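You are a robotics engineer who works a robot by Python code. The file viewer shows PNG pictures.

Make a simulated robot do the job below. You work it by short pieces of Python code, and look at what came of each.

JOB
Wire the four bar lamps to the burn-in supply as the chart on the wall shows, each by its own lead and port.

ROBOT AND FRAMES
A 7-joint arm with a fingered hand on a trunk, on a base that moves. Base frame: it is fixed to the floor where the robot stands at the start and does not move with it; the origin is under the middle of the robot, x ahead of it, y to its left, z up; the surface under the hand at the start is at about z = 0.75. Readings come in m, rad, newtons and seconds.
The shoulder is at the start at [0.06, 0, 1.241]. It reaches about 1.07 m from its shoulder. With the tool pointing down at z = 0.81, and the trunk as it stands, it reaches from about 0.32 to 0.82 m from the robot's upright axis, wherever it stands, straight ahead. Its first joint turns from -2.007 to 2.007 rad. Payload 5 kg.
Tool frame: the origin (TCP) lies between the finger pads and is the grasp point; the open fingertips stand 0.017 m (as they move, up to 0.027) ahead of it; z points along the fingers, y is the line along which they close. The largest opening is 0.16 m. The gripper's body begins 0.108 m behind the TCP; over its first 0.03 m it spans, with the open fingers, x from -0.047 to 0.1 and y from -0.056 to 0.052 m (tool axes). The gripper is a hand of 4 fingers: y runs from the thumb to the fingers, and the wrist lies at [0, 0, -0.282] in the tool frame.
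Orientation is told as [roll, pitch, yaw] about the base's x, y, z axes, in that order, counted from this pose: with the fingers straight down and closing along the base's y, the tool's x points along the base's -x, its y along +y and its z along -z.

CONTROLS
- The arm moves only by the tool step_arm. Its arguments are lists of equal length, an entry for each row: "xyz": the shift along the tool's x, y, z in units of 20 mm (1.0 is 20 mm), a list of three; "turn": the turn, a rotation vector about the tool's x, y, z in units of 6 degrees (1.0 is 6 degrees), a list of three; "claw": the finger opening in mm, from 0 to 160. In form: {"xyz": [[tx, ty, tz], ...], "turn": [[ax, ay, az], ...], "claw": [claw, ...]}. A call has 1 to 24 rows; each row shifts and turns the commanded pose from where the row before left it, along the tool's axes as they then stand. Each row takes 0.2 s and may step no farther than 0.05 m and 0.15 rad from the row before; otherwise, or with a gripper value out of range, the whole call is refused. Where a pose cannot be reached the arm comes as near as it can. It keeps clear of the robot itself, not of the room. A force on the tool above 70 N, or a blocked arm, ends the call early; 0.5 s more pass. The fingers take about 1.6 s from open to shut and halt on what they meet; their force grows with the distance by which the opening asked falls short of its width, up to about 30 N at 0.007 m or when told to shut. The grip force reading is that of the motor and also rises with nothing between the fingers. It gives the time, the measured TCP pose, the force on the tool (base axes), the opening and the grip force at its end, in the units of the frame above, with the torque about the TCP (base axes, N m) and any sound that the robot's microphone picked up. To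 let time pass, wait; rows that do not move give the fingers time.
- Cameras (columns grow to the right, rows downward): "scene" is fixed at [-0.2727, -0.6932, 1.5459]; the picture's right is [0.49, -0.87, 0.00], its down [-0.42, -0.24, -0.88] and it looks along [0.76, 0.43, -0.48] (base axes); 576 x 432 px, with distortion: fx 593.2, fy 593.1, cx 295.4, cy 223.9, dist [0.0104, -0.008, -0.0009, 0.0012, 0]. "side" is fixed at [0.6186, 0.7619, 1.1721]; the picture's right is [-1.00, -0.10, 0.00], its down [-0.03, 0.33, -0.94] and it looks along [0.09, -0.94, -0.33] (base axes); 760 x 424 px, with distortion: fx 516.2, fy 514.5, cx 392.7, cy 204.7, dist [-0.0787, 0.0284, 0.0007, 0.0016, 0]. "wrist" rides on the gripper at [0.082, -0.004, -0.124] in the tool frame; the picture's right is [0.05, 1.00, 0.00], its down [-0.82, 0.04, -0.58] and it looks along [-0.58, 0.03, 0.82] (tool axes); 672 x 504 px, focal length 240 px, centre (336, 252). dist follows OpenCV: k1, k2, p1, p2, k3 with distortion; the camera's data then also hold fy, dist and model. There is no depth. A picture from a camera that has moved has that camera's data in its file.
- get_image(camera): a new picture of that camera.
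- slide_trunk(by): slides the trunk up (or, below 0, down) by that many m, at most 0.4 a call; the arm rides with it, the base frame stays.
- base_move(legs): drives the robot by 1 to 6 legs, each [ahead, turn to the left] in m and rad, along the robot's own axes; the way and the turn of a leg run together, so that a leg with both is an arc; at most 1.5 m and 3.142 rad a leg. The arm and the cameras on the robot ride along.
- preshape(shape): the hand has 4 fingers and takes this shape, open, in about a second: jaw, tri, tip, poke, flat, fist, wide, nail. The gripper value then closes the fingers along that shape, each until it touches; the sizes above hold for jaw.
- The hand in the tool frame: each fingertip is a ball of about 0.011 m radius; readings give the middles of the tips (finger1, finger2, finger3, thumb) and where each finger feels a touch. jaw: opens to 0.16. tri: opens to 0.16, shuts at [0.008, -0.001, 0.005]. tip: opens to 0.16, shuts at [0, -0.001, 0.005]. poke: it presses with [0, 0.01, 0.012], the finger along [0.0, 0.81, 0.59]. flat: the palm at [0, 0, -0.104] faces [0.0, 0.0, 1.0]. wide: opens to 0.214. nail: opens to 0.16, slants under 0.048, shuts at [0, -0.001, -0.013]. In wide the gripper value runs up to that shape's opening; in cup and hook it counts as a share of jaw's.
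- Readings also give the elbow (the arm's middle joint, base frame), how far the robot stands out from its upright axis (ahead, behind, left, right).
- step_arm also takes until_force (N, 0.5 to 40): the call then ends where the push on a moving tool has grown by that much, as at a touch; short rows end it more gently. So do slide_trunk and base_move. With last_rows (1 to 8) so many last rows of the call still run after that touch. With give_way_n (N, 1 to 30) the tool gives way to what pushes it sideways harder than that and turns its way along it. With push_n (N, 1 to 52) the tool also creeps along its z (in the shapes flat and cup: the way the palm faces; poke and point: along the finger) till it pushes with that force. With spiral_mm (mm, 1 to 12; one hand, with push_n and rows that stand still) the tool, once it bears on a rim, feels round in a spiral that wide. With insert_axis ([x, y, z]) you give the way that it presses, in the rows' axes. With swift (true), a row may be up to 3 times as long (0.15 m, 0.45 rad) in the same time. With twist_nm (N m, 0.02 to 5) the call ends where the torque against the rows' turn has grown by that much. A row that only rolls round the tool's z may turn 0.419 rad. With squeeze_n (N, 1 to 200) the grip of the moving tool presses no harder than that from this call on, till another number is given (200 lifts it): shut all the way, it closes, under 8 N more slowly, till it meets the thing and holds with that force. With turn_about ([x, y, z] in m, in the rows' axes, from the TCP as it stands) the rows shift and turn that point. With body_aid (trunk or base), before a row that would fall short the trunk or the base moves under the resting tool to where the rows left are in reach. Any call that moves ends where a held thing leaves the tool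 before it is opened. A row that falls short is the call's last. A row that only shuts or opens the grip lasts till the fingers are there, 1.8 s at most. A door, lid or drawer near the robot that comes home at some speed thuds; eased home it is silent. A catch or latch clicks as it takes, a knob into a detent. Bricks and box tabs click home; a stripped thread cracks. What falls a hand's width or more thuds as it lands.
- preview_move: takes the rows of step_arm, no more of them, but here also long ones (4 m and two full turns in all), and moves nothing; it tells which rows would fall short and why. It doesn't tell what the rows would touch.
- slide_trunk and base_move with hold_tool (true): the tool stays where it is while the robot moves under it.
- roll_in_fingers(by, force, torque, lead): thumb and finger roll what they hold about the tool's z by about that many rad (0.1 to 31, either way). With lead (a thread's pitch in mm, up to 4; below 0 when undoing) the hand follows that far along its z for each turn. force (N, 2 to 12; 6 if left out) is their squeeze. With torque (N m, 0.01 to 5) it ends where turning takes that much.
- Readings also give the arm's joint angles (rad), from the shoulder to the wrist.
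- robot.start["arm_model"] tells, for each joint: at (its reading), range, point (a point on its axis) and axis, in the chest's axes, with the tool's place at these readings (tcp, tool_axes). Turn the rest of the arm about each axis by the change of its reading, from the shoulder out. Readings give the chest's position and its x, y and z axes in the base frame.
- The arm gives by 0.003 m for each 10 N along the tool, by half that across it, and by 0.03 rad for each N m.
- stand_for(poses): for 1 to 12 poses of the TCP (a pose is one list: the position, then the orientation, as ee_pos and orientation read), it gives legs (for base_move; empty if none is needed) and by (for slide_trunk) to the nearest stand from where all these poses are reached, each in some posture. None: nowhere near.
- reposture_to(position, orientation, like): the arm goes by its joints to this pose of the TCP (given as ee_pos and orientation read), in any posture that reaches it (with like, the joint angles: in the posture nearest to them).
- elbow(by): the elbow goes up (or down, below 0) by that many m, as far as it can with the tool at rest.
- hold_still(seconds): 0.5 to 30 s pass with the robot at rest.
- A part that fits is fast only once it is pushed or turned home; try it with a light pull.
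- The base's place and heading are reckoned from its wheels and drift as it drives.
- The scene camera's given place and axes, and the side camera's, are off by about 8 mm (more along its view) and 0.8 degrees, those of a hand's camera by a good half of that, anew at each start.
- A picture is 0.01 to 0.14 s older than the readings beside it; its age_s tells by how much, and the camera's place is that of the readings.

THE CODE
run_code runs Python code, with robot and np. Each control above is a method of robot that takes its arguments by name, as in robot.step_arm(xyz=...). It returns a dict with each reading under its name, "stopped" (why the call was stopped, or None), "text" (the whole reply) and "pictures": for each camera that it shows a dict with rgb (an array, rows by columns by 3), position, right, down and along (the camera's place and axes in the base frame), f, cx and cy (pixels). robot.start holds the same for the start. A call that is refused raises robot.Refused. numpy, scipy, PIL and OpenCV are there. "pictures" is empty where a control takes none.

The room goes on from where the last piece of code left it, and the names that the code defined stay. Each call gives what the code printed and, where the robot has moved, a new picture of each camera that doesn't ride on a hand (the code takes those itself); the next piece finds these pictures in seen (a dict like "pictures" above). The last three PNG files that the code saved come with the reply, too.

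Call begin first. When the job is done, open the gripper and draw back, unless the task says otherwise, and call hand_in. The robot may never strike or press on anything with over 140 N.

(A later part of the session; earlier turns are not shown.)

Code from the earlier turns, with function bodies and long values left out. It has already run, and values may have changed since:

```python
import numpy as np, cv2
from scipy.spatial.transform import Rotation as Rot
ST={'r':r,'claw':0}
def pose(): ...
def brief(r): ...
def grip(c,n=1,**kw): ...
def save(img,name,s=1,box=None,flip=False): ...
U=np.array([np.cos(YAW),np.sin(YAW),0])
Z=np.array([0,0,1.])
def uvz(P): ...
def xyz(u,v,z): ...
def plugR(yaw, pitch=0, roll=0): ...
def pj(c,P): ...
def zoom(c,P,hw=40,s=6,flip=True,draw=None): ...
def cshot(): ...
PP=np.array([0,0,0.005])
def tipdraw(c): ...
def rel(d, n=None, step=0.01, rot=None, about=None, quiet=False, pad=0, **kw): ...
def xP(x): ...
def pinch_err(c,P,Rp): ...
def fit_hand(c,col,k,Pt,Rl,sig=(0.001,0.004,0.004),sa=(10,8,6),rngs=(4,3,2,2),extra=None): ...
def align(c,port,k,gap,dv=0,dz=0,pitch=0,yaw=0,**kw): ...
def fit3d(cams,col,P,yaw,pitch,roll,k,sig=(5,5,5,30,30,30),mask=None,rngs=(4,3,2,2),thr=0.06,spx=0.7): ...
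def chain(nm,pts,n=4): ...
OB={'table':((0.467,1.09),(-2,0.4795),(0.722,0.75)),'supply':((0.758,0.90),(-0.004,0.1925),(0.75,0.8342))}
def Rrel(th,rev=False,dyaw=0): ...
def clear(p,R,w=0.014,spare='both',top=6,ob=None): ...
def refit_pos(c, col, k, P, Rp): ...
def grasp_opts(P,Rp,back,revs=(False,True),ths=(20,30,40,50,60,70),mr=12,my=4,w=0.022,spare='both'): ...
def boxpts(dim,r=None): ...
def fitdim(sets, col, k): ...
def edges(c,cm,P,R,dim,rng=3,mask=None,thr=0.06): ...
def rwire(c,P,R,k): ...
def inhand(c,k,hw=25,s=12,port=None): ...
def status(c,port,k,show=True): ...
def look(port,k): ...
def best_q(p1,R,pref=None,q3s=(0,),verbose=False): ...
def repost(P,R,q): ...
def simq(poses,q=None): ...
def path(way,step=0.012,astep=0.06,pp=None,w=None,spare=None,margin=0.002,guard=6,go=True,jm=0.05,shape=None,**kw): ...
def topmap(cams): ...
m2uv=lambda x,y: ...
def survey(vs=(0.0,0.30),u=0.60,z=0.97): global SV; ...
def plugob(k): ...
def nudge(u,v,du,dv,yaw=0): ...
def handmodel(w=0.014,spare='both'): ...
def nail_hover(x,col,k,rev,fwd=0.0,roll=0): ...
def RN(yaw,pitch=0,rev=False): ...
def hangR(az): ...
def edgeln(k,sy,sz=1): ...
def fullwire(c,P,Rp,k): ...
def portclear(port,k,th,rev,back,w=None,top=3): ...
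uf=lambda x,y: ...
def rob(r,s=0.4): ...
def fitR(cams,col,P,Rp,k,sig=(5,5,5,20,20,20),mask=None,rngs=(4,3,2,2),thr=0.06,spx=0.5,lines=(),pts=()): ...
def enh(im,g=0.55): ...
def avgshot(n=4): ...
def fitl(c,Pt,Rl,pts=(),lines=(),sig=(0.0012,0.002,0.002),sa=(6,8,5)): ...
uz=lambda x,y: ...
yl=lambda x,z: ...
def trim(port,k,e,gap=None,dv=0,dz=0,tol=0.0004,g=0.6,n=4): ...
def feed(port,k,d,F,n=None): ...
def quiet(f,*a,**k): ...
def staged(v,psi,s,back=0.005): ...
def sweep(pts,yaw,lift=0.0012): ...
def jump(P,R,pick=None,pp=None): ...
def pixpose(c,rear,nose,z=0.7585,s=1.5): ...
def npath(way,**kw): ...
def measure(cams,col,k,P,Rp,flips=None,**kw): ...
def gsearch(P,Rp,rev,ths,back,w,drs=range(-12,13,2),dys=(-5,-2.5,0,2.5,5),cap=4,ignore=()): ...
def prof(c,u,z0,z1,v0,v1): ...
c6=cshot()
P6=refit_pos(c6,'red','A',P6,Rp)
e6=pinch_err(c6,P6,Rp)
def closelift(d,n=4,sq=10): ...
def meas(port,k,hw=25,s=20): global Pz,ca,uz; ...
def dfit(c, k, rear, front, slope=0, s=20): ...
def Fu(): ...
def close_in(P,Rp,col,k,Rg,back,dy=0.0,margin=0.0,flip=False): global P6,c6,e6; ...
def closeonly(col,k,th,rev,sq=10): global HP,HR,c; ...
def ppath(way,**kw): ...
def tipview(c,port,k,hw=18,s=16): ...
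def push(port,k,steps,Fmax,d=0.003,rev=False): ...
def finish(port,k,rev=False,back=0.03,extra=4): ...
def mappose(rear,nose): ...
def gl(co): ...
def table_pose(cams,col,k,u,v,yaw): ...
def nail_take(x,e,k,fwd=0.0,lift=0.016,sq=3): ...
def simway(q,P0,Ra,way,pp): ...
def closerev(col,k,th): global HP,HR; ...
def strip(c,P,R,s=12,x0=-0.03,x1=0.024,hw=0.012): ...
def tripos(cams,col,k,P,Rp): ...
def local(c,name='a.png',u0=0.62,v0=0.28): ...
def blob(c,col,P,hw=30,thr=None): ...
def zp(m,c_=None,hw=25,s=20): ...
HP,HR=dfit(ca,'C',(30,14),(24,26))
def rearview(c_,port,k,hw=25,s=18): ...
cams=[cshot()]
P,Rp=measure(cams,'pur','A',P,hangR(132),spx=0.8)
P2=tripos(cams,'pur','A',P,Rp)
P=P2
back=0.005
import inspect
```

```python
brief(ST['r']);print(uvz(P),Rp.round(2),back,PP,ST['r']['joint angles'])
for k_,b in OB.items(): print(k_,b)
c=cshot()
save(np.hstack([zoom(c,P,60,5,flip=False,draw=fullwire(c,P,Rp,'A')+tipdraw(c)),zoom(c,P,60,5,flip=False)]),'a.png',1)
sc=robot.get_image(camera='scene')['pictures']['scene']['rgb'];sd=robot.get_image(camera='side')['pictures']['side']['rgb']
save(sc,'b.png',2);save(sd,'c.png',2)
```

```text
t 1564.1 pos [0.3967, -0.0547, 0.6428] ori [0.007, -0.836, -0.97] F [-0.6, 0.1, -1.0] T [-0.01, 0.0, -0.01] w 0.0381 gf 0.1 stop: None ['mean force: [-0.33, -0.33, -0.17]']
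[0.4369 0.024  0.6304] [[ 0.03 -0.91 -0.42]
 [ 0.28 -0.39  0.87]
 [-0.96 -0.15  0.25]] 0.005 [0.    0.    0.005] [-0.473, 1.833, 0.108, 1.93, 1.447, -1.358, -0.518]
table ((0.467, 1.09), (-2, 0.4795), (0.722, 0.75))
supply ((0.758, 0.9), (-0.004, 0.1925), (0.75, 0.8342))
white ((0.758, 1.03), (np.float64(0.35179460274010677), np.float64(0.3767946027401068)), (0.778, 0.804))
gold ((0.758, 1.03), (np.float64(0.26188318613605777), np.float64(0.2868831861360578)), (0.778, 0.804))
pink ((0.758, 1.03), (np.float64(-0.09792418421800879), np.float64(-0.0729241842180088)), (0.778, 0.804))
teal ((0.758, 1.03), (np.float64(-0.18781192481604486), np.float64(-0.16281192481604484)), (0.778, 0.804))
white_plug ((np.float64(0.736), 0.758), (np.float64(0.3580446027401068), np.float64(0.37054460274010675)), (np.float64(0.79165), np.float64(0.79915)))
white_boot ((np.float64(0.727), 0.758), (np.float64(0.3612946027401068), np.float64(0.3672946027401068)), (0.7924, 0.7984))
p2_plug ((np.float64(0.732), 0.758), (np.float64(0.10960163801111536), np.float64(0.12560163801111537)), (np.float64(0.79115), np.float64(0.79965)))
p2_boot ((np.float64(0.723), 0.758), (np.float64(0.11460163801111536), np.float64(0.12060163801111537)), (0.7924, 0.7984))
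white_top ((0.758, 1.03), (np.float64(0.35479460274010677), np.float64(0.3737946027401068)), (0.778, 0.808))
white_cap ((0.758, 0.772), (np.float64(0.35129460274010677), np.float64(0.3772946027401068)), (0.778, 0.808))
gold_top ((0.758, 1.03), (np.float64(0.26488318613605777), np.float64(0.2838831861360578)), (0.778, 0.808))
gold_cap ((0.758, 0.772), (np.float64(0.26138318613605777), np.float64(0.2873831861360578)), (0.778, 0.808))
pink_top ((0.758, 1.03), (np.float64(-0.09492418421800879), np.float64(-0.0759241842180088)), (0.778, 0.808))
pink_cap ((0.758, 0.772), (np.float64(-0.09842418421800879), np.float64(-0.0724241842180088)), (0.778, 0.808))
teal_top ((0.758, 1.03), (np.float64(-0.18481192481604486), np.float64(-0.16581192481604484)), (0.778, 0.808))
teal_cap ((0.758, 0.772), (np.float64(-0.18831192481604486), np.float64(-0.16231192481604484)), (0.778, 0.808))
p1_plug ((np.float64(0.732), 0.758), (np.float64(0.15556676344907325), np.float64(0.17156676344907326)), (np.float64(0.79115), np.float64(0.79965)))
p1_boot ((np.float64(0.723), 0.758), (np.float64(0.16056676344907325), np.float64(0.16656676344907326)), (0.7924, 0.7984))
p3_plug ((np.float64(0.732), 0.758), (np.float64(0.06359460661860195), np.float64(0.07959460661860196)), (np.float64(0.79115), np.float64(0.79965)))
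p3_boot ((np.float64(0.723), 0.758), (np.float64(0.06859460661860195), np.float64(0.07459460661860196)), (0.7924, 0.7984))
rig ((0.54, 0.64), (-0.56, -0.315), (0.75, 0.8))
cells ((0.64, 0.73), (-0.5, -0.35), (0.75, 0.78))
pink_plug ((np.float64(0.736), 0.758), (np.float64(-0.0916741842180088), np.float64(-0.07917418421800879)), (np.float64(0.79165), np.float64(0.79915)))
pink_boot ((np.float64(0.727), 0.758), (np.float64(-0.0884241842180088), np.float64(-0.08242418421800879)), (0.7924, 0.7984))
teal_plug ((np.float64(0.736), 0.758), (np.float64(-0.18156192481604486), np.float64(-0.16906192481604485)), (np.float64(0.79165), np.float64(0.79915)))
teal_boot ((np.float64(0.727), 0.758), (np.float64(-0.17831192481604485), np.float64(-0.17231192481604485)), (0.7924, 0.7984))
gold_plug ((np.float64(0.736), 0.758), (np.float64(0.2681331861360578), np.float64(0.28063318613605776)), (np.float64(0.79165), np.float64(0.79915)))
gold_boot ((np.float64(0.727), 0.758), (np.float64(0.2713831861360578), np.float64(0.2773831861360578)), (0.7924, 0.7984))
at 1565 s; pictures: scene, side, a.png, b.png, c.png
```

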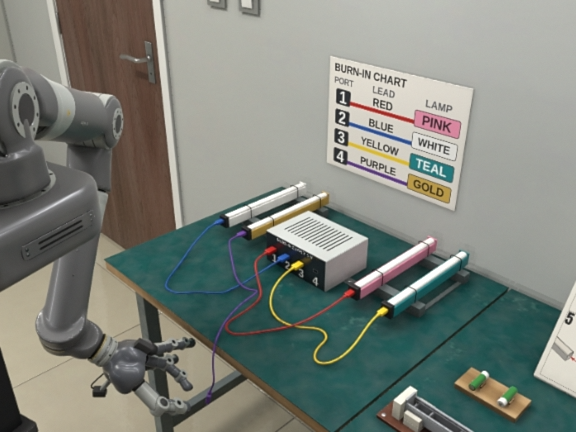

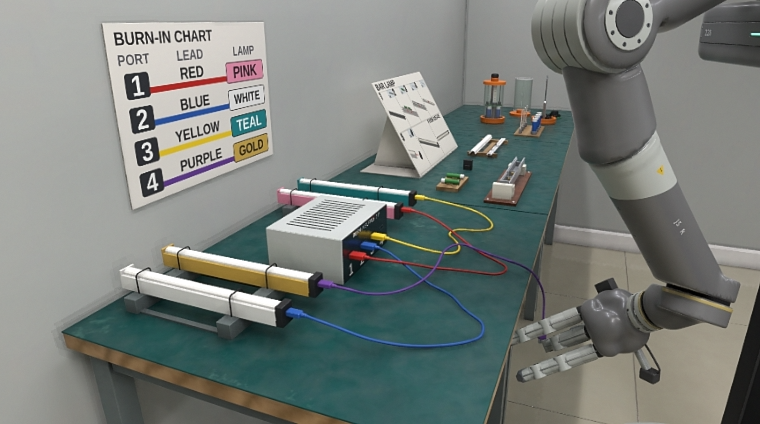

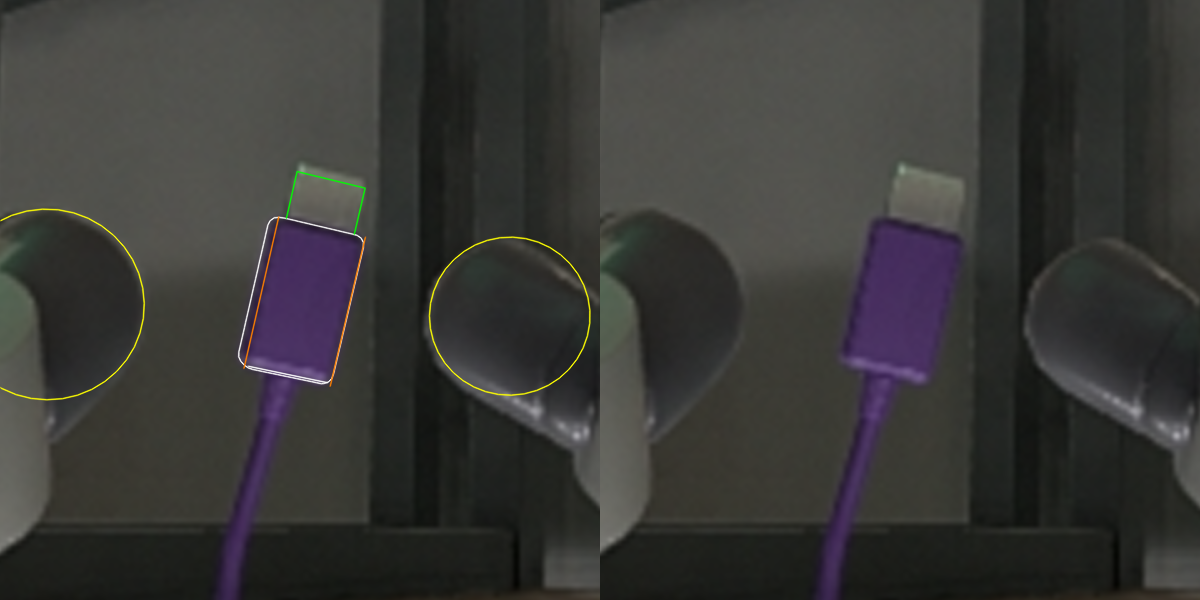

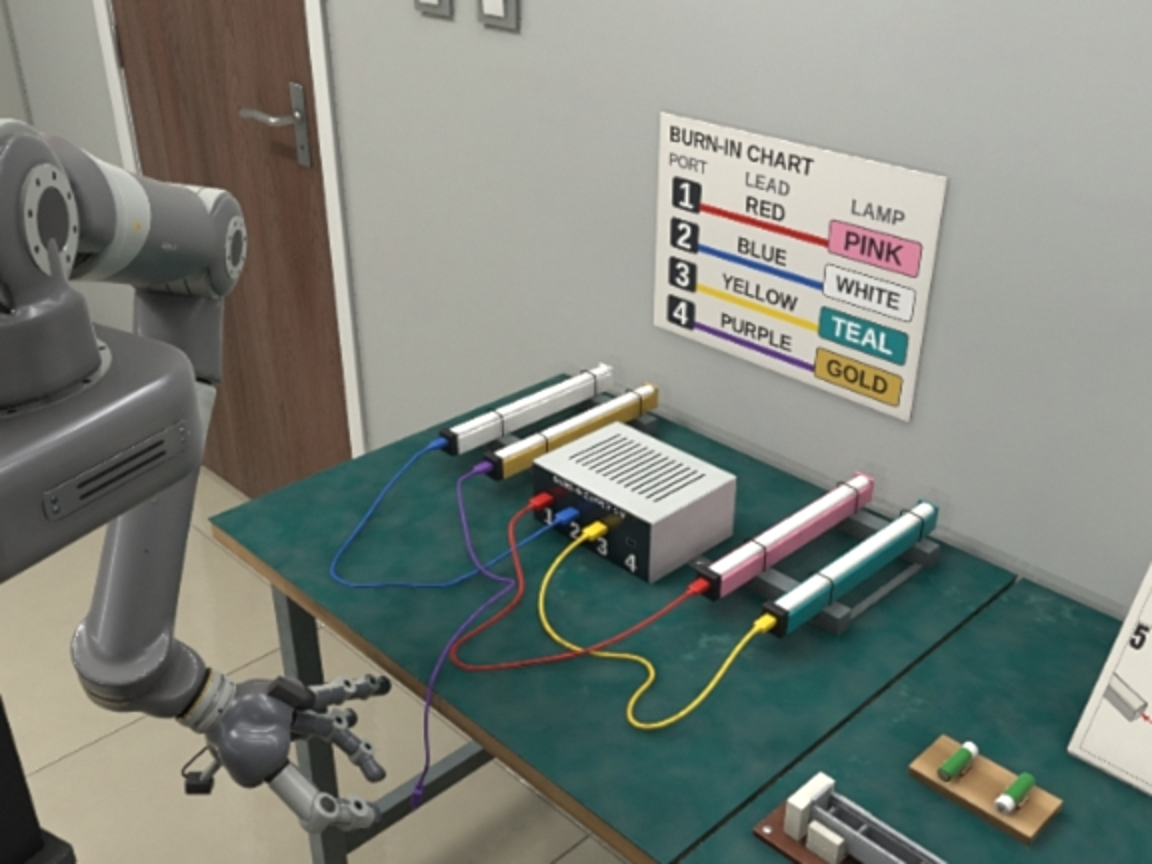

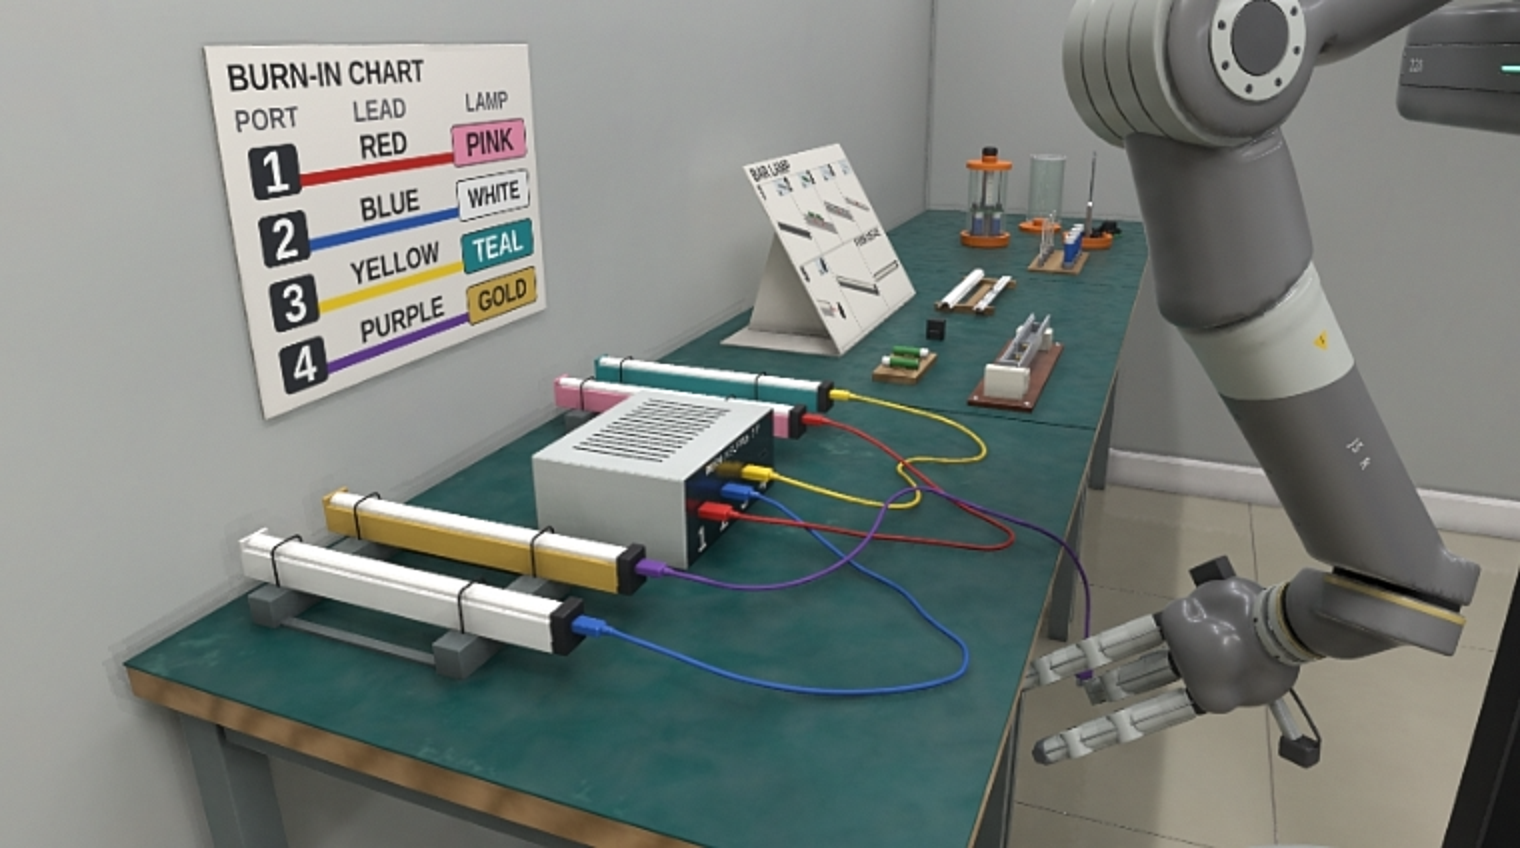

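```python
for ex,ez in [(0,0),(-5,5),(-5,0),(0,5),(-8,8)]:
  for th in (14,18,22,26):
    Rg=Rp@Rot.from_euler('xz',[ex,ez],degrees=True).as_matrix()@Rrel(th,True)
    Pg=P-Rp[:,0]*back
    print(ex,ez,th,clear(Pg-Rg@PP,Rg,0.028,'open',1),clear(Pg-Rg@PP,Rg,0.015,'both',1))
th=18;Rg=Rp@Rot.from_euler('xz',[-5,5],degrees=True).as_matrix()@Rrel(th,True)
Pg=P-Rp[:,0]*back
path([(Pg-Rg[:,2]*0.035,Rg),(Pg-Rg[:,2]*0.012,Rg),(Pg,Rg)],go=False,w=0.03)
```

```text
0 0 14 [('f3open/table', 4.2)] [('f3open/table', 4.2)]
0 0 18 [('f3open/table', 0.1)] [('f3open/table', 0.1)]
0 0 22 [('f3open/table', -3.6)] [('f3open/table', -3.6)]
0 0 26 [('f3open/table', -6.9)] [('f3open/table', -6.9)]
-5 5 14 [('f3open/table', 11.5)] [('f3open/table', 11.5)]
-5 5 18 [('f3open/table', 7.1)] [('f3open/table', 7.1)]
-5 5 22 [('f3open/table', 2.9)] [('f3open/table', 2.9)]
-5 5 26 [('f3open/table', -1.1)] [('f3open/table', -1.1)]
-5 0 14 [('f3open/table', 5.5)] [('f3open/table', 5.5)]
-5 0 18 [('f3open/table', 2.5)] [('f3open/table', 2.5)]
-5 0 22 [('f3open/table', 0.1)] [('f3open/table', 0.1)]
-5 0 26 [('f3open/table', -3.0)] [('f3open/table', -3.0)]
0 5 14 [('f3open/table', 8.9)] [('f3open/table', 8.9)]
0 5 18 [('f3open/table', 5.1)] [('f3open/table', 5.1)]
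0 5 22 [('f3open/table', 1.8)] [('f3open/table', 1.8)]
0 5 26 [('f3open/table', -0.9)] [('f3open/table', -0.9)]
-8 8 14 [('f3open/table', 15.1)] [('f3open/table', 15.1)]
-8 8 18 [('f3open/table', 11.4)] [('f3open/table', 11.4)]
-8 8 22 [('f3open/table', 7.0)] [('f3open/table', 7.0)]
-8 8 26 [('f3open/table', 2.7)] [('f3open/table', 2.7)]
rows 8 least clearance ('f3open/table', -1.5, 4) joint margin (0.66, 4) q end [-0.5  1.9  0.1  1.8  1.6 -1.4 -0.5]
at 1565 s; pictures: none, as the robot has not moved
```

```python
grip(30,2)
p,R=pose();print(clear(p,R,0.03,'open',3))
th=18;Rg=Rp@Rot.from_euler('xz',[-5,5],degrees=True).as_matrix()@Rrel(th,True)
Pg=P-Rp[:,0]*back
print('tool axes uvz',[uvz(Rg[:,i]).round(2) for i in range(3)])
for nm,s in handmodel(0.03,'open'):
    if nm in('f3open',): print(nm,(uvz(Pg-Rg@PP+Rg@s[:3])*1000).round(0),s[3])
for dn in (0,0.005,0.01,0.015):
    print(dn)
    path([(Pg-Rg[:,2]*0.035-Z*dn,Rg),(Pg-Rg[:,2]*0.012-Z*dn*0.5,Rg),(Pg,Rg)],go=False,w=0.03,step=0.005)
```

```text
[('f3open/table', 20.2), ('f2/table', 63.3), ('f1open/table', 74.3)]
tool axes uvz [array([-0.32,  0.42, -0.85]), array([0.7 , 0.71, 0.08]), array([ 0.63, -0.57, -0.53])]
f3open [521. 109. 681.] 0.0115
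f3open [513. 108. 684.] 0.011833333333333335
f3open [504. 107. 687.] 0.012166666666666666
f3open [495. 106. 690.] 0.0125
f3open [495. 106. 690.] 0.0125
f3open [482. 106. 695.] 0.012666666666666668
f3open [469. 106. 700.] 0.012833333333333334
f3open [456. 107. 705.] 0.013
f3open [456. 107. 705.] 0.013
f3open [439. 105. 711.] 0.013000000000000001
f3open [422. 103. 716.] 0.013000000000000001
f3open [405. 101. 722.] 0.013
0
rows 13 least clearance ('f3open/table', -1.5, 5) joint margin (0.65, 4) q end [-0.5  1.9  0.1  1.8  1.6 -1.4 -0.5]
0.005
rows 13 least clearance ('f3open/table', 2.7, 5) joint margin (0.66, 4) q end [-0.5  1.9  0.1  1.8  1.6 -1.4 -0.5]
0.01
rows 12 least clearance ('f3open/table', 7.1, 12) joint margin (0.67, 4) q end [-0.5  1.9  0.1  1.8  1.6 -1.4 -0.5]
0.015
rows 12 least clearance ('f3open/table', 7.1, 12) joint margin (0.67, 4) q end [-0.5  1.9  0.1  1.8  1.6 -1.4 -0.5]
at 1566 s; pictures: scene, side
```

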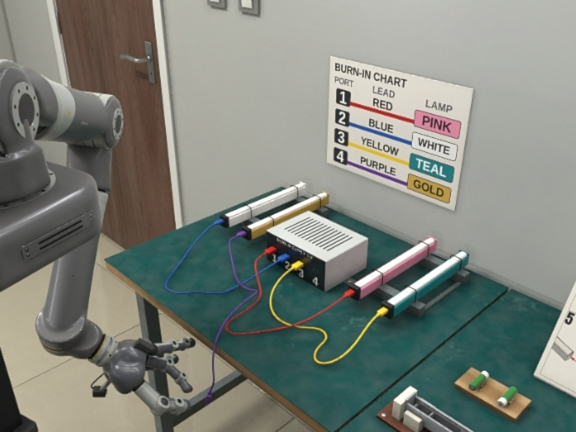

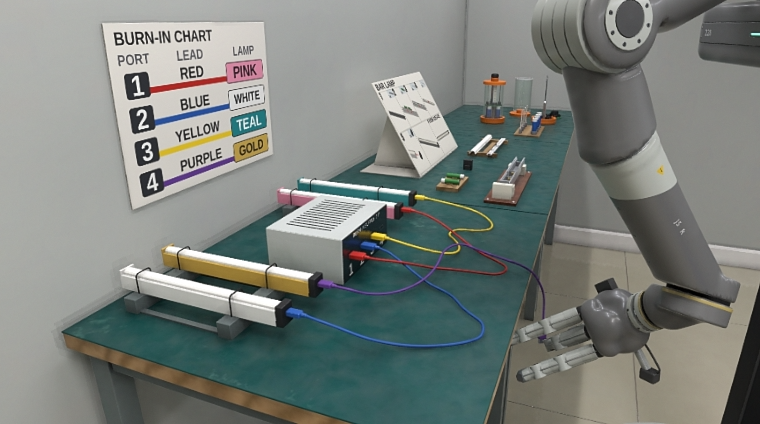

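```python
c=cshot()
print(uvz(c['position']).round(3),uvz(c['along']).round(2))
import cv2
im=cv2.resize(enh(c['rgb'],0.7),None,fx=2,fy=2,interpolation=cv2.INTER_CUBIC).copy()
def ln(a,b,col):
    pts=np.array([xyz(*(np.array(a)+(np.array(b)-np.array(a))*t)) for t in np.linspace(0,1,60)])
    ok=(pts-c['position'])@c['along']>0.02
    q=pj(c,pts[ok])*2+0.5
    for x,y in q:
        if 0<=x<im.shape[1] and 0<=y<im.shape[0]: cv2.circle(im,(int(x),int(y)),1,col,-1)
ln((0.467,-0.5,0.722),(0.467,0.48,0.722),(255,255,0))
ln((0.467,-0.5,0.75),(0.467,0.48,0.75),(255,0,0))
save(im,'a.png',1)
```

```text
[0.276 0.148 0.664] [ 0.78 -0.61 -0.13]
at 1566 s; pictures: scene, side, a.png
```

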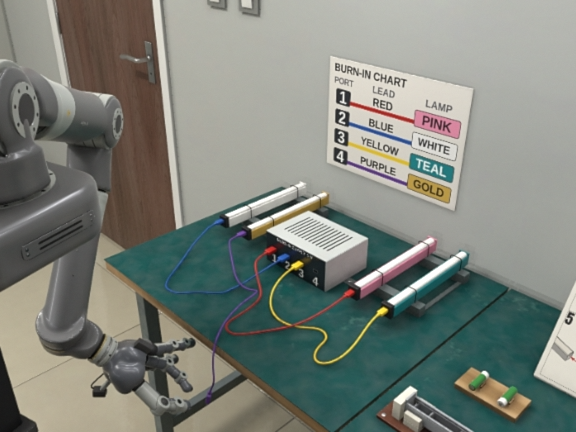

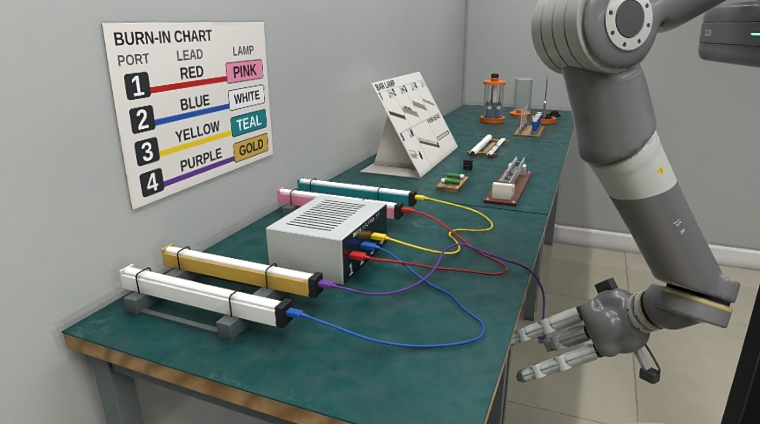

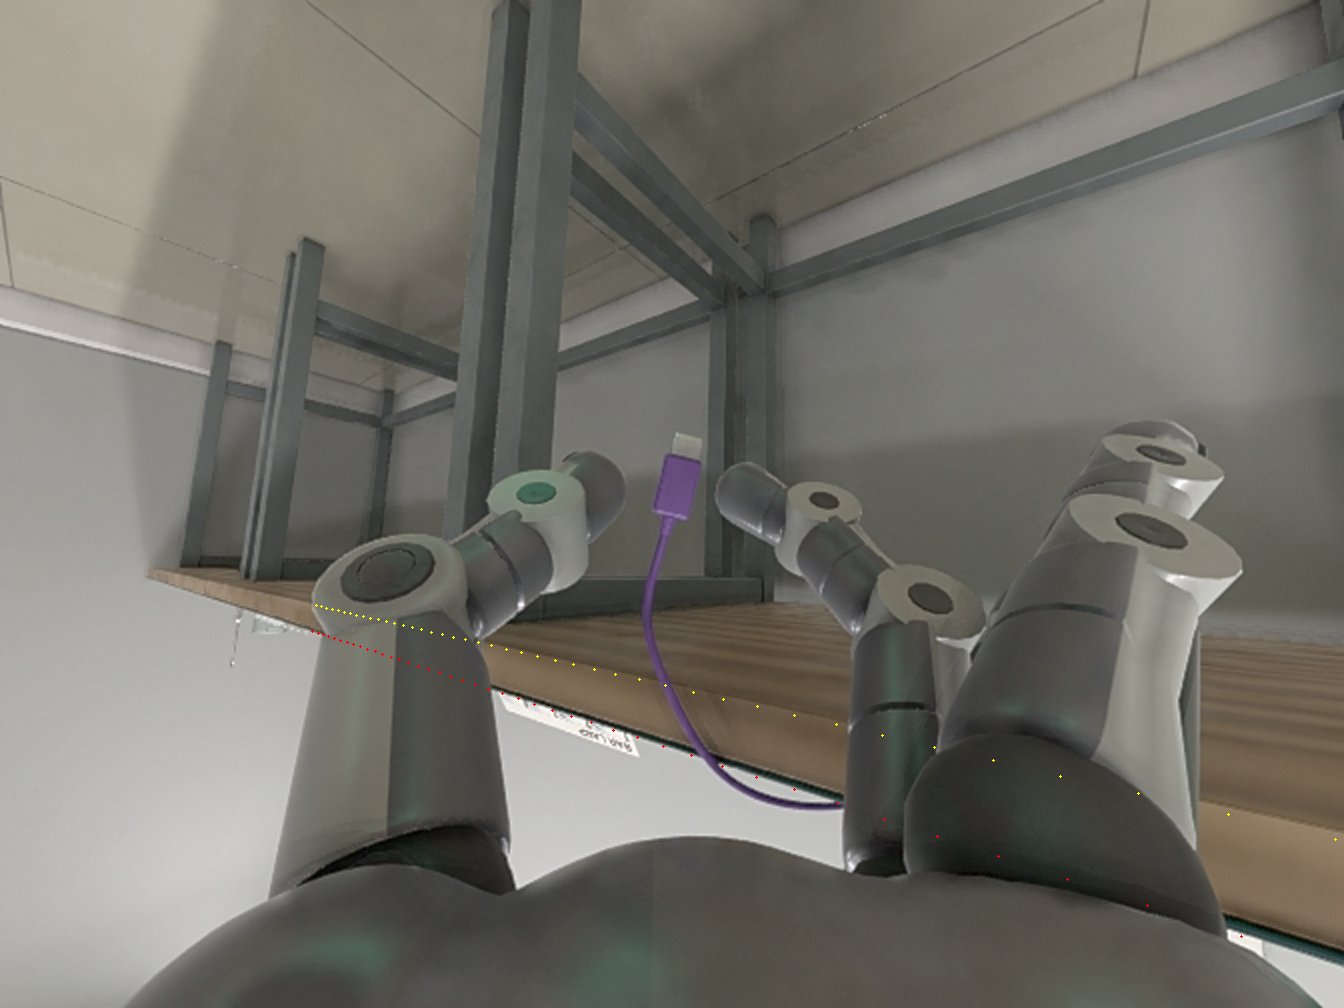

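```python
path([(Pg-Rg[:,2]*0.035-Z*0.012,Rg),(Pg-Rg[:,2]*0.016-Z*0.006,Rg)],step=0.008,guard=4)
c=cshot();P2=refit_pos(c,'pur','A',P,Rp);print((P2-P)*1000,pinch_err(c,P2,Rp)*1000)
save(np.hstack([zoom(c,P,45,6,flip=False,draw=fullwire(c,P2,Rp,'A')+tipdraw(c)),zoom(c,P,45,6,flip=False)]),'a.png',1)
p,R=pose();print(clear(p,R,0.03,'open',3))
```

```text
rows 7 least clearance ('f3open/table', 8.3, 7) joint margin (0.67, 4) q end [-0.5  1.9  0.1  1.8  1.7 -1.4 -0.5]
t 1568.5 pos [0.4175, -0.0811, 0.6405] ori [0.146, -1.008, -1.185] F [0.4, 0.1, -0.2] T [-0.01, 0.02, 0.04] w 0.03 gf 0.0 stop: None []
   q [-0.391, 1.922, 0.134, 1.773, 1.632, -1.56, -0.483]
shift [ 0.55 -0.8 ] 143
[ 0.5194  0.2609 -0.7788] [-5.8733  2.0316 13.9045]
[('f3open/table', 8.0), ('f2/table', 46.5), ('f1open/table', 62.4)]
at 1569 s; pictures: scene, side, a.png
```

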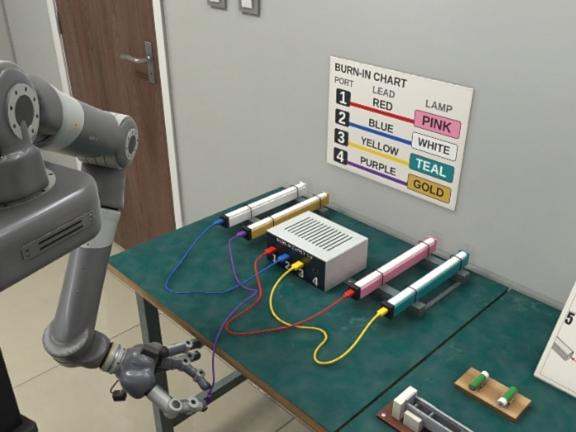

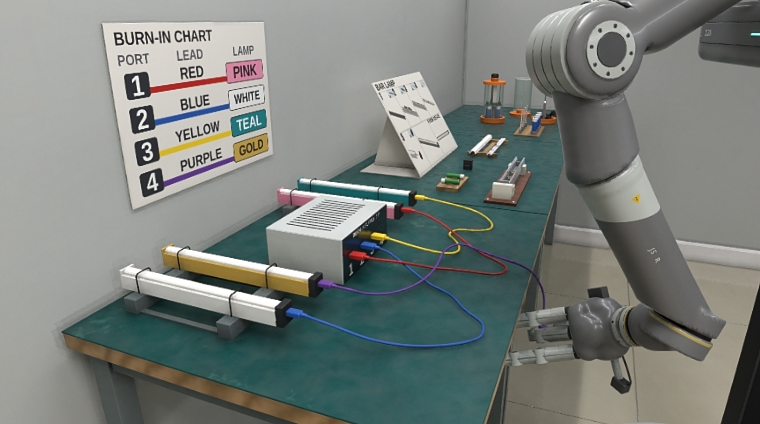

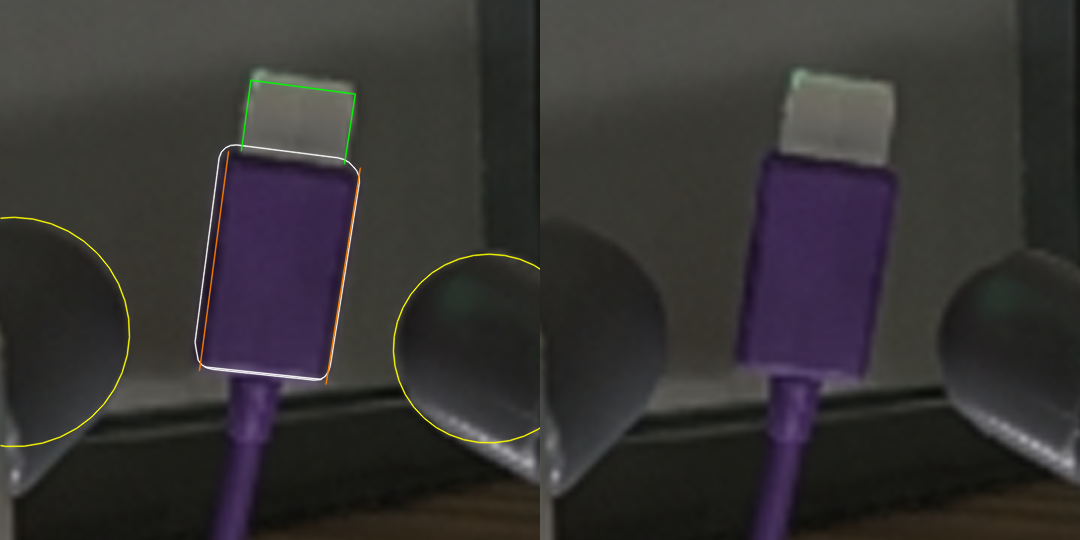

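```python
cN=avgshot(3)
cams5=cams+[cN]
P5,R5=measure(cams5,'pur','A',P,Rp)
print(Rot.from_matrix(Rp.T@R5).as_euler('xyz',degrees=True), Rp.T@(P5-P)*1000)
```

```text
tri [0.4381 0.0234 0.6307] [array([-0. ,  0.2]), array([-0.5,  0.5]), array([ 0.5, -0.9]), array([ 0.2, -0.3]), array([-0.3,  0.8])]
pur A d [ 0.7 -0.1 -1.  -0.7  0.8 -0.5] px [ 0.3 -0.4  0.8 -0.3 -0.2 -0.  -0.5  0.5 -0.2  0.2] [141, 137, 138, 117, 141] cost 19.6 uvz [438.8  23.2 629.7] axes x [-0.03  0.28 -0.96] z [-0.65  0.73  0.23]
yaw,pitch(down),roll [ 96.3  73.9 -34.3]
[-0.6664  0.8323 -0.5273] [ 0.4174 -0.881  -2.0066]
at 1571 s; pictures: scene, side, a.png
```

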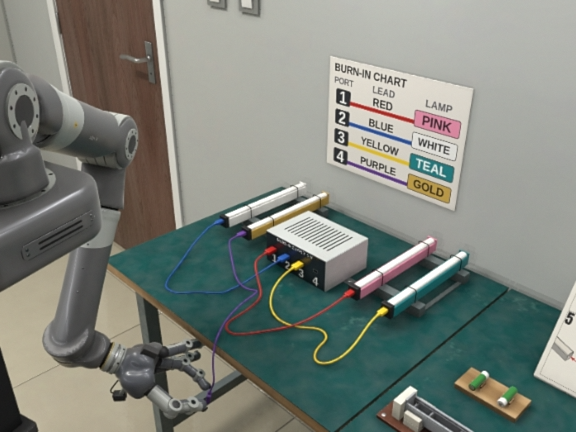

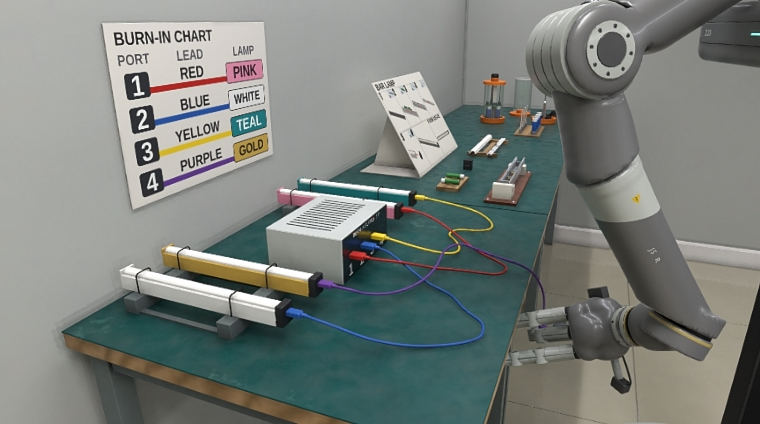

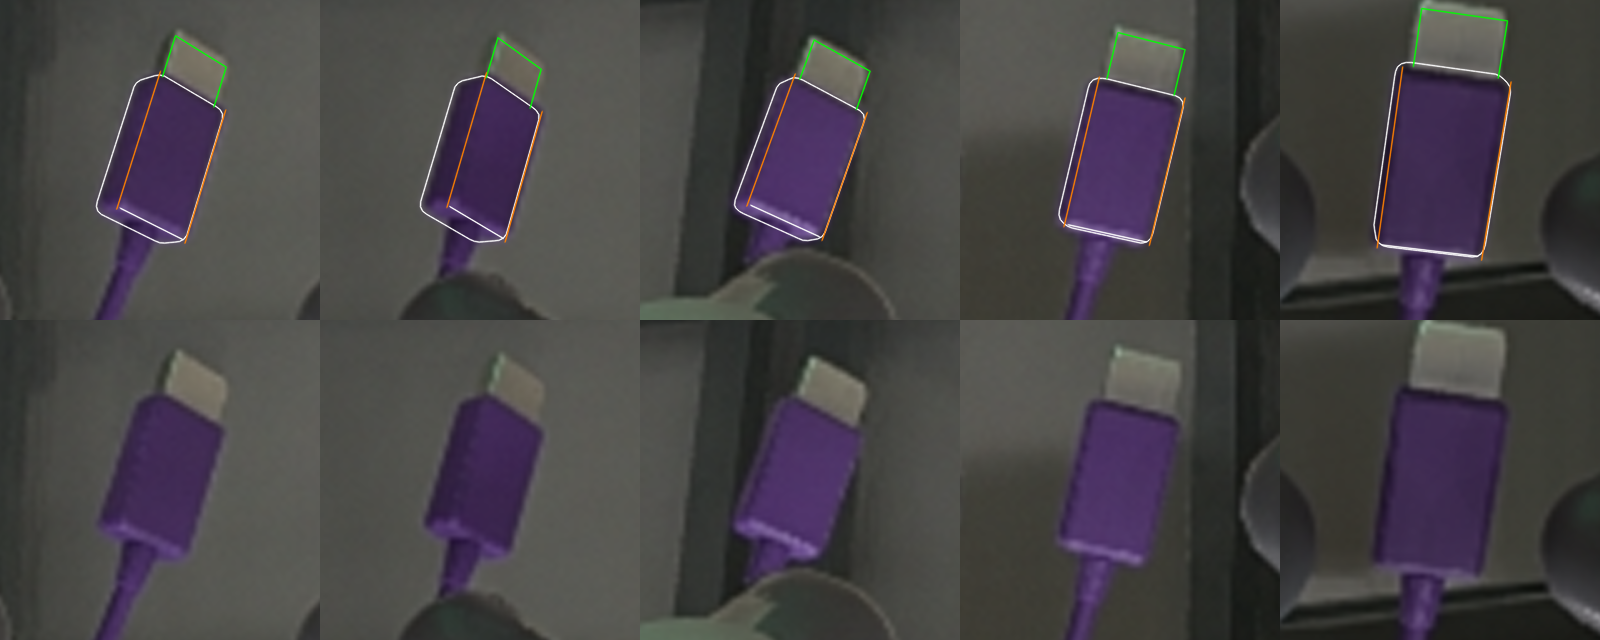

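```python
P=P+(P5-P)*0.7;Rp=R5
close_in(P,Rp,'pur','A',Rg,back)
p,R=pose();print(clear(p,R,0.03,'open',2))
```

```text
rows 1 least clearance ('f3open/table', 3.8, 1) joint margin (0.78, 4) q end [-0.4  1.9  0.1  1.8  1.6 -1.6 -0.5]
t 1571.2 pos [0.4203, -0.0856, 0.6442] ori [0.164, -1.007, -1.19] F [0.6, 0.2, -0.2] T [0.0, 0.03, 0.01] w 0.03 gf 0.0 stop: None []
   q [-0.393, 1.915, 0.124, 1.791, 1.616, -1.56, -0.463]
shift [-0.46 -0.17] 146
pinch err [-10.    0.8  10.8]
shift [-0.87  1.21] 154
pinch err [-4.9  0.3  0.6]
t 1573.5 pos [0.4245, -0.0932, 0.6378] ori [0.162, -1.008, -1.19] F [0.7, -0.6, 0.4] T [0.0, 0.0, 0.03] w 0.03 gf 0.1 stop: None ['mean force: [0.11, 0.04, -0.31]']
[('f3open/table', 7.2), ('f2/table', 43.8)]
at 1574 s; pictures: scene, side, a.png
```

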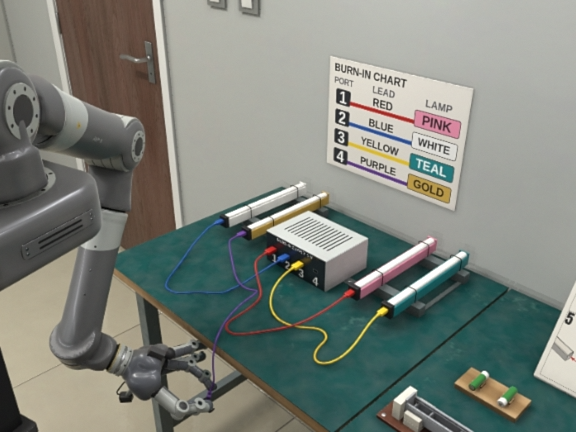

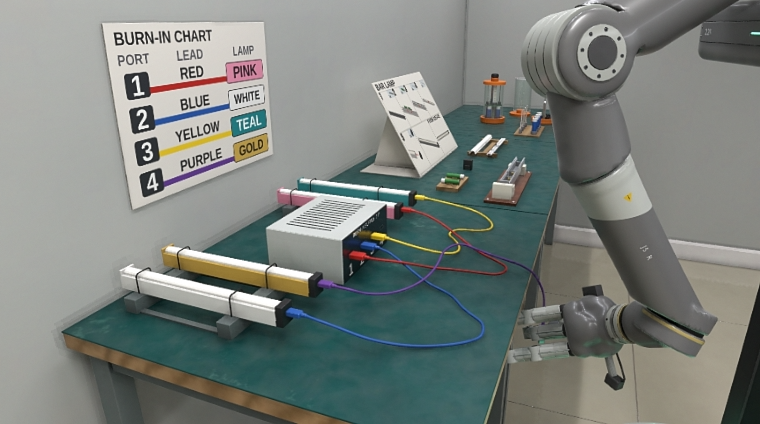

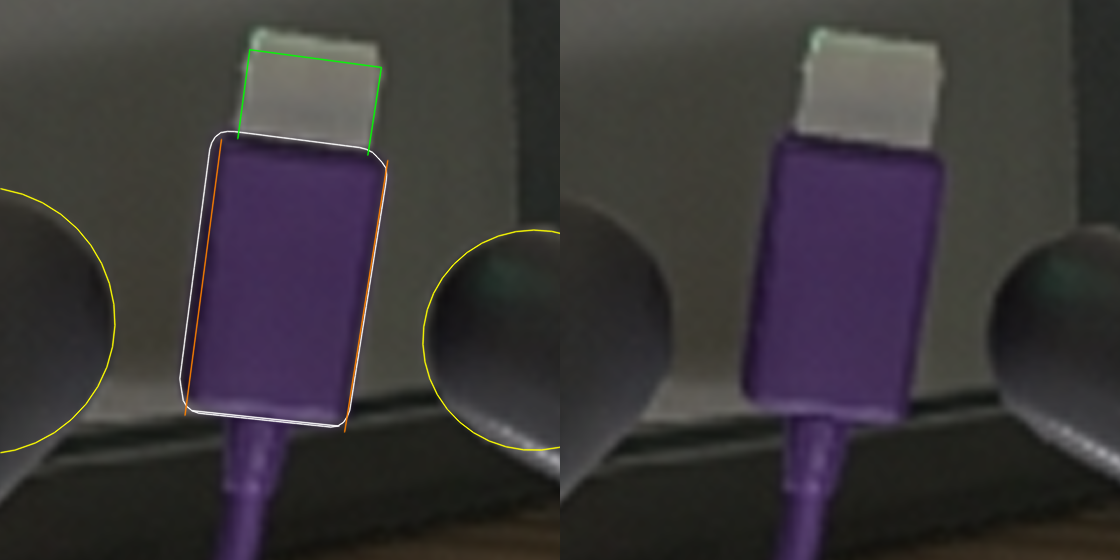

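```python
closeonly('pur','A',th,True)
print(HP,Rot.from_matrix(HR).as_euler('xyz',degrees=True))
HPf,HRf=HP.copy(),HR.copy()
HR=Rrel(th,True).T;HP=PP-HR@np.array([e6[0],0,e6[2]])
ca=avgshot(3)
save(np.hstack([strip(c6,P6,Rp,s=16),strip(ca,ca['tcp']+ca['R']@HP,ca['R']@HR,s=16),strip(ca,ca['tcp']+ca['R']@HPf,ca['R']@HRf,s=16)]),'b.png',1)
```

```text
t 1575.4 pos [0.4245, -0.0932, 0.6378] ori [0.162, -1.008, -1.19] F [0.6, 0.8, -0.1] T [0.02, -0.04, -0.03] w 0.0129 gf 10.0 stop: None ['mean force: [0.01, -0.15, -0.04]', 'touch: [-, [0.0013, 0.008, 0.0043], -, [-0.0007, -0.0078, 0.0043]]']
hand fit d [-0.5 -0.6  0.5 -3.  -6.9 -1.9] 73 med 0.1
rel [3.2 6.9 2.1] [-4.4  0.4  0.7]
[0.0041 0.0006 0.0065] [176.5138 -11.0301   1.7593]
at 1577 s; pictures: scene, side, a.png, b.png
```

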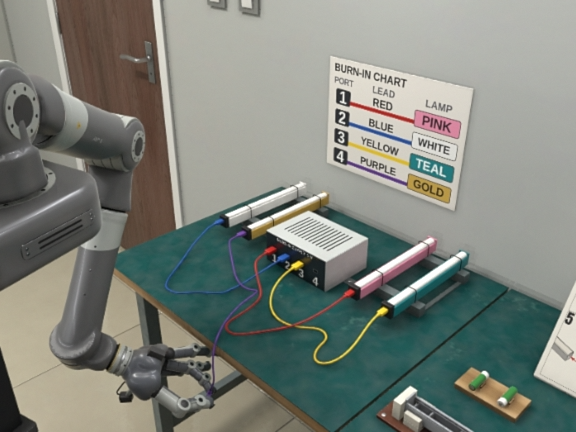

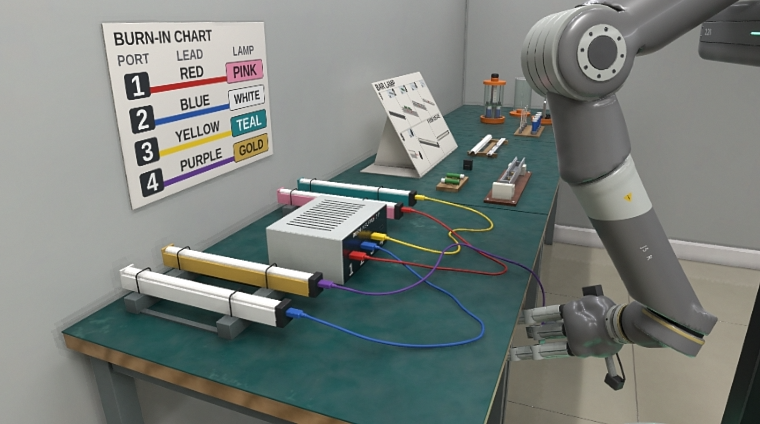

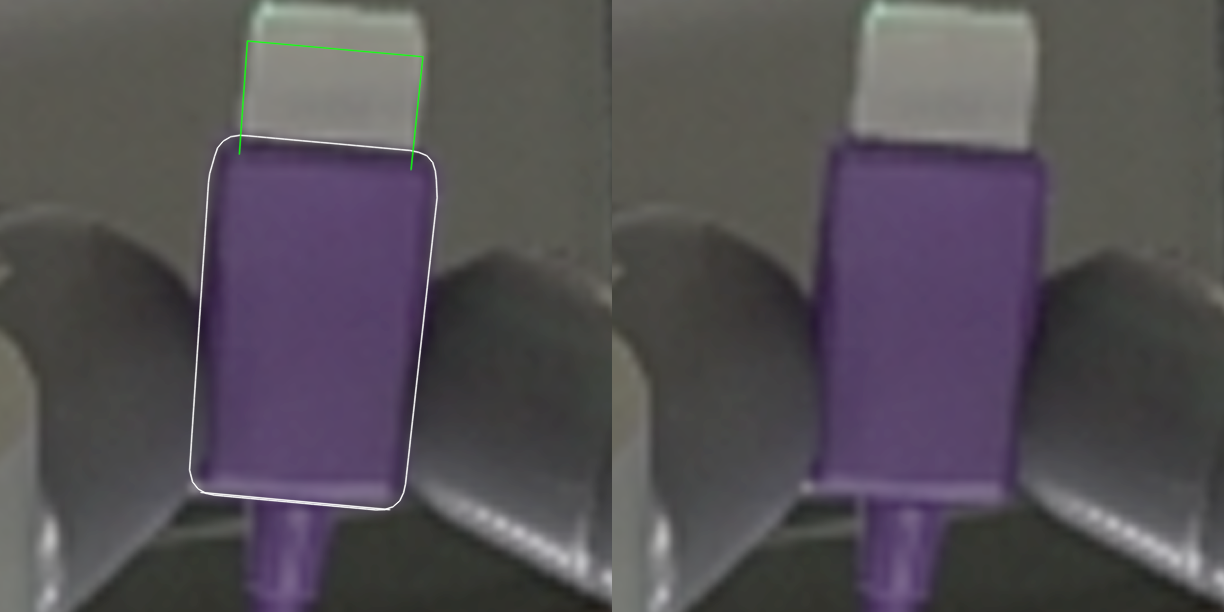

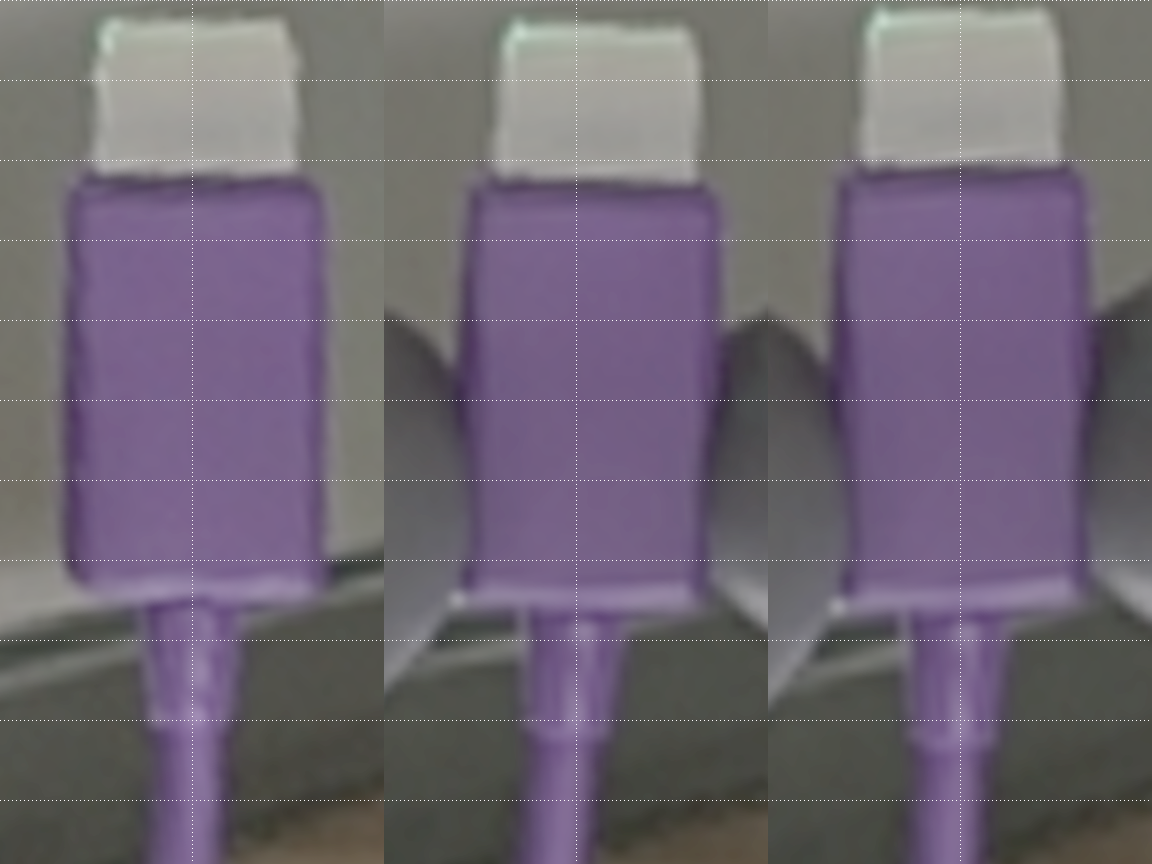

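```python
caRef=ca;HPref,HRref=HP.copy(),HR.copy();c6Ref,P6Ref,RpRef=c6,P6.copy(),Rp.copy()
p,R=pose();Pn=p+R@HP;print(uvz(Pn))
def mk(way): return [(xyz(*w[0]),plugR(w[1],w[2])@HR.T) for w in way]
W0=[(Pn-U*0.03-Z*0.0,R),(Pn-U*0.06+Z*0.005,R)]
wayA=[((0.375,0.03,0.68),160,-52),((0.38,0.02,0.74),185,-36),((0.40,-0.02,0.81),215,-20),((0.47,-0.06,0.86),260,-8),((0.58,-0.04,0.88),320,0),((0.66,0.02,0.88),360,5)]
path(W0,pp=HP,go=False)
path(W0+mk(wayA),pp=HP,go=False)
simway(np.array(ST['r']['joint angles']),Pn,R,W0+mk(wayA),HP)
```

```text
[0.437  0.0223 0.6303]
rows 6 least clearance ('f3open/table', 10.4, 1) joint margin (0.72, 2) q end [-0.4  2.   0.2  1.8  1.7 -1.6 -0.3]
rows 80 least clearance ('f3open/table', 10.4, 1) joint margin (0.08, 4) q end [-0.9  1.9 -1.3  2.2 -0.3 -1.6 -2.2]
   [-0.39  1.96  0.15  1.78  1.63 -1.61 -0.42] (0.74, 2)
   [-0.44  1.98  0.18  1.81  1.67 -1.64 -0.35] (0.72, 2)
   [-0.33  1.76 -0.03  2.27  0.91 -1.52 -0.39] (0.3, 4)
   [-0.34  1.56 -0.36  2.46  0.19 -1.38 -0.5 ] (0.1, 4)
   [-0.5   1.44 -0.77  2.46 -0.62 -1.19 -0.54] (0.08, 4)
   [-0.72  1.57 -1.07  2.33 -0.93 -1.24 -0.86] (0.12, 4)
   [-0.88  1.79 -1.22  2.28 -0.62 -1.39 -1.71] (0.24, 4)
   [-0.86  1.89 -1.28  2.17 -0.3  -1.61 -2.24] (0.3, 4)
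at 1577 s; pictures: none, as the robot has not moved
```

```python
path(W0,pp=HP,guard=4)
path(mk(wayA[:2]),pp=HP,guard=4)
c=cshot();save(enh(inhand(c,'A',34,8),0.7),'a.png')
```

```text
rows 6 least clearance ('f3open/table', 10.4, 1) joint margin (0.72, 2) q end [-0.4  2.   0.2  1.8  1.7 -1.6 -0.3]
t 1577.8 pos [0.4245, -0.0932, 0.6378] ori [0.162, -1.008, -1.19] F [-0.3, 0.5, -0.4] T [0.01, 0.01, 0.01] w 0.0129 gf 10.2 stop: None ['touch: [-, [0.0012, 0.0074, 0.0047], -, [-0.0011, -0.0079, 0.0041]]', "out of reach, approached as far as the arm can: row 1 (row 1: the arm would meet the robot's body; short by 0.01 m and 0.0 rad)"]
   q [-0.351, 1.934, 0.12, 1.765, 1.592, -1.576, -0.478]
rows 20 least clearance ('f3open/table', 2.6, 5) joint margin (0.1, 4) q end [-0.3  1.6 -0.3  2.5  0.2 -1.4 -0.5]
t 1583.8 pos [0.3756, -0.082, 0.7485] ori [-0.006, -0.313, -0.188] F [0.2, 0.3, 0.5] T [-0.02, 0.0, 0.0] w 0.0128 gf 10.0 stop: None ['touch: [-, [0.0012, 0.0078, 0.0047], -, [-0.001, -0.0079, 0.0046]]']
   q [-0.321, 1.538, -0.339, 2.464, 0.188, -1.346, -0.543]
at 1584 s; pictures: scene, side, a.png
```

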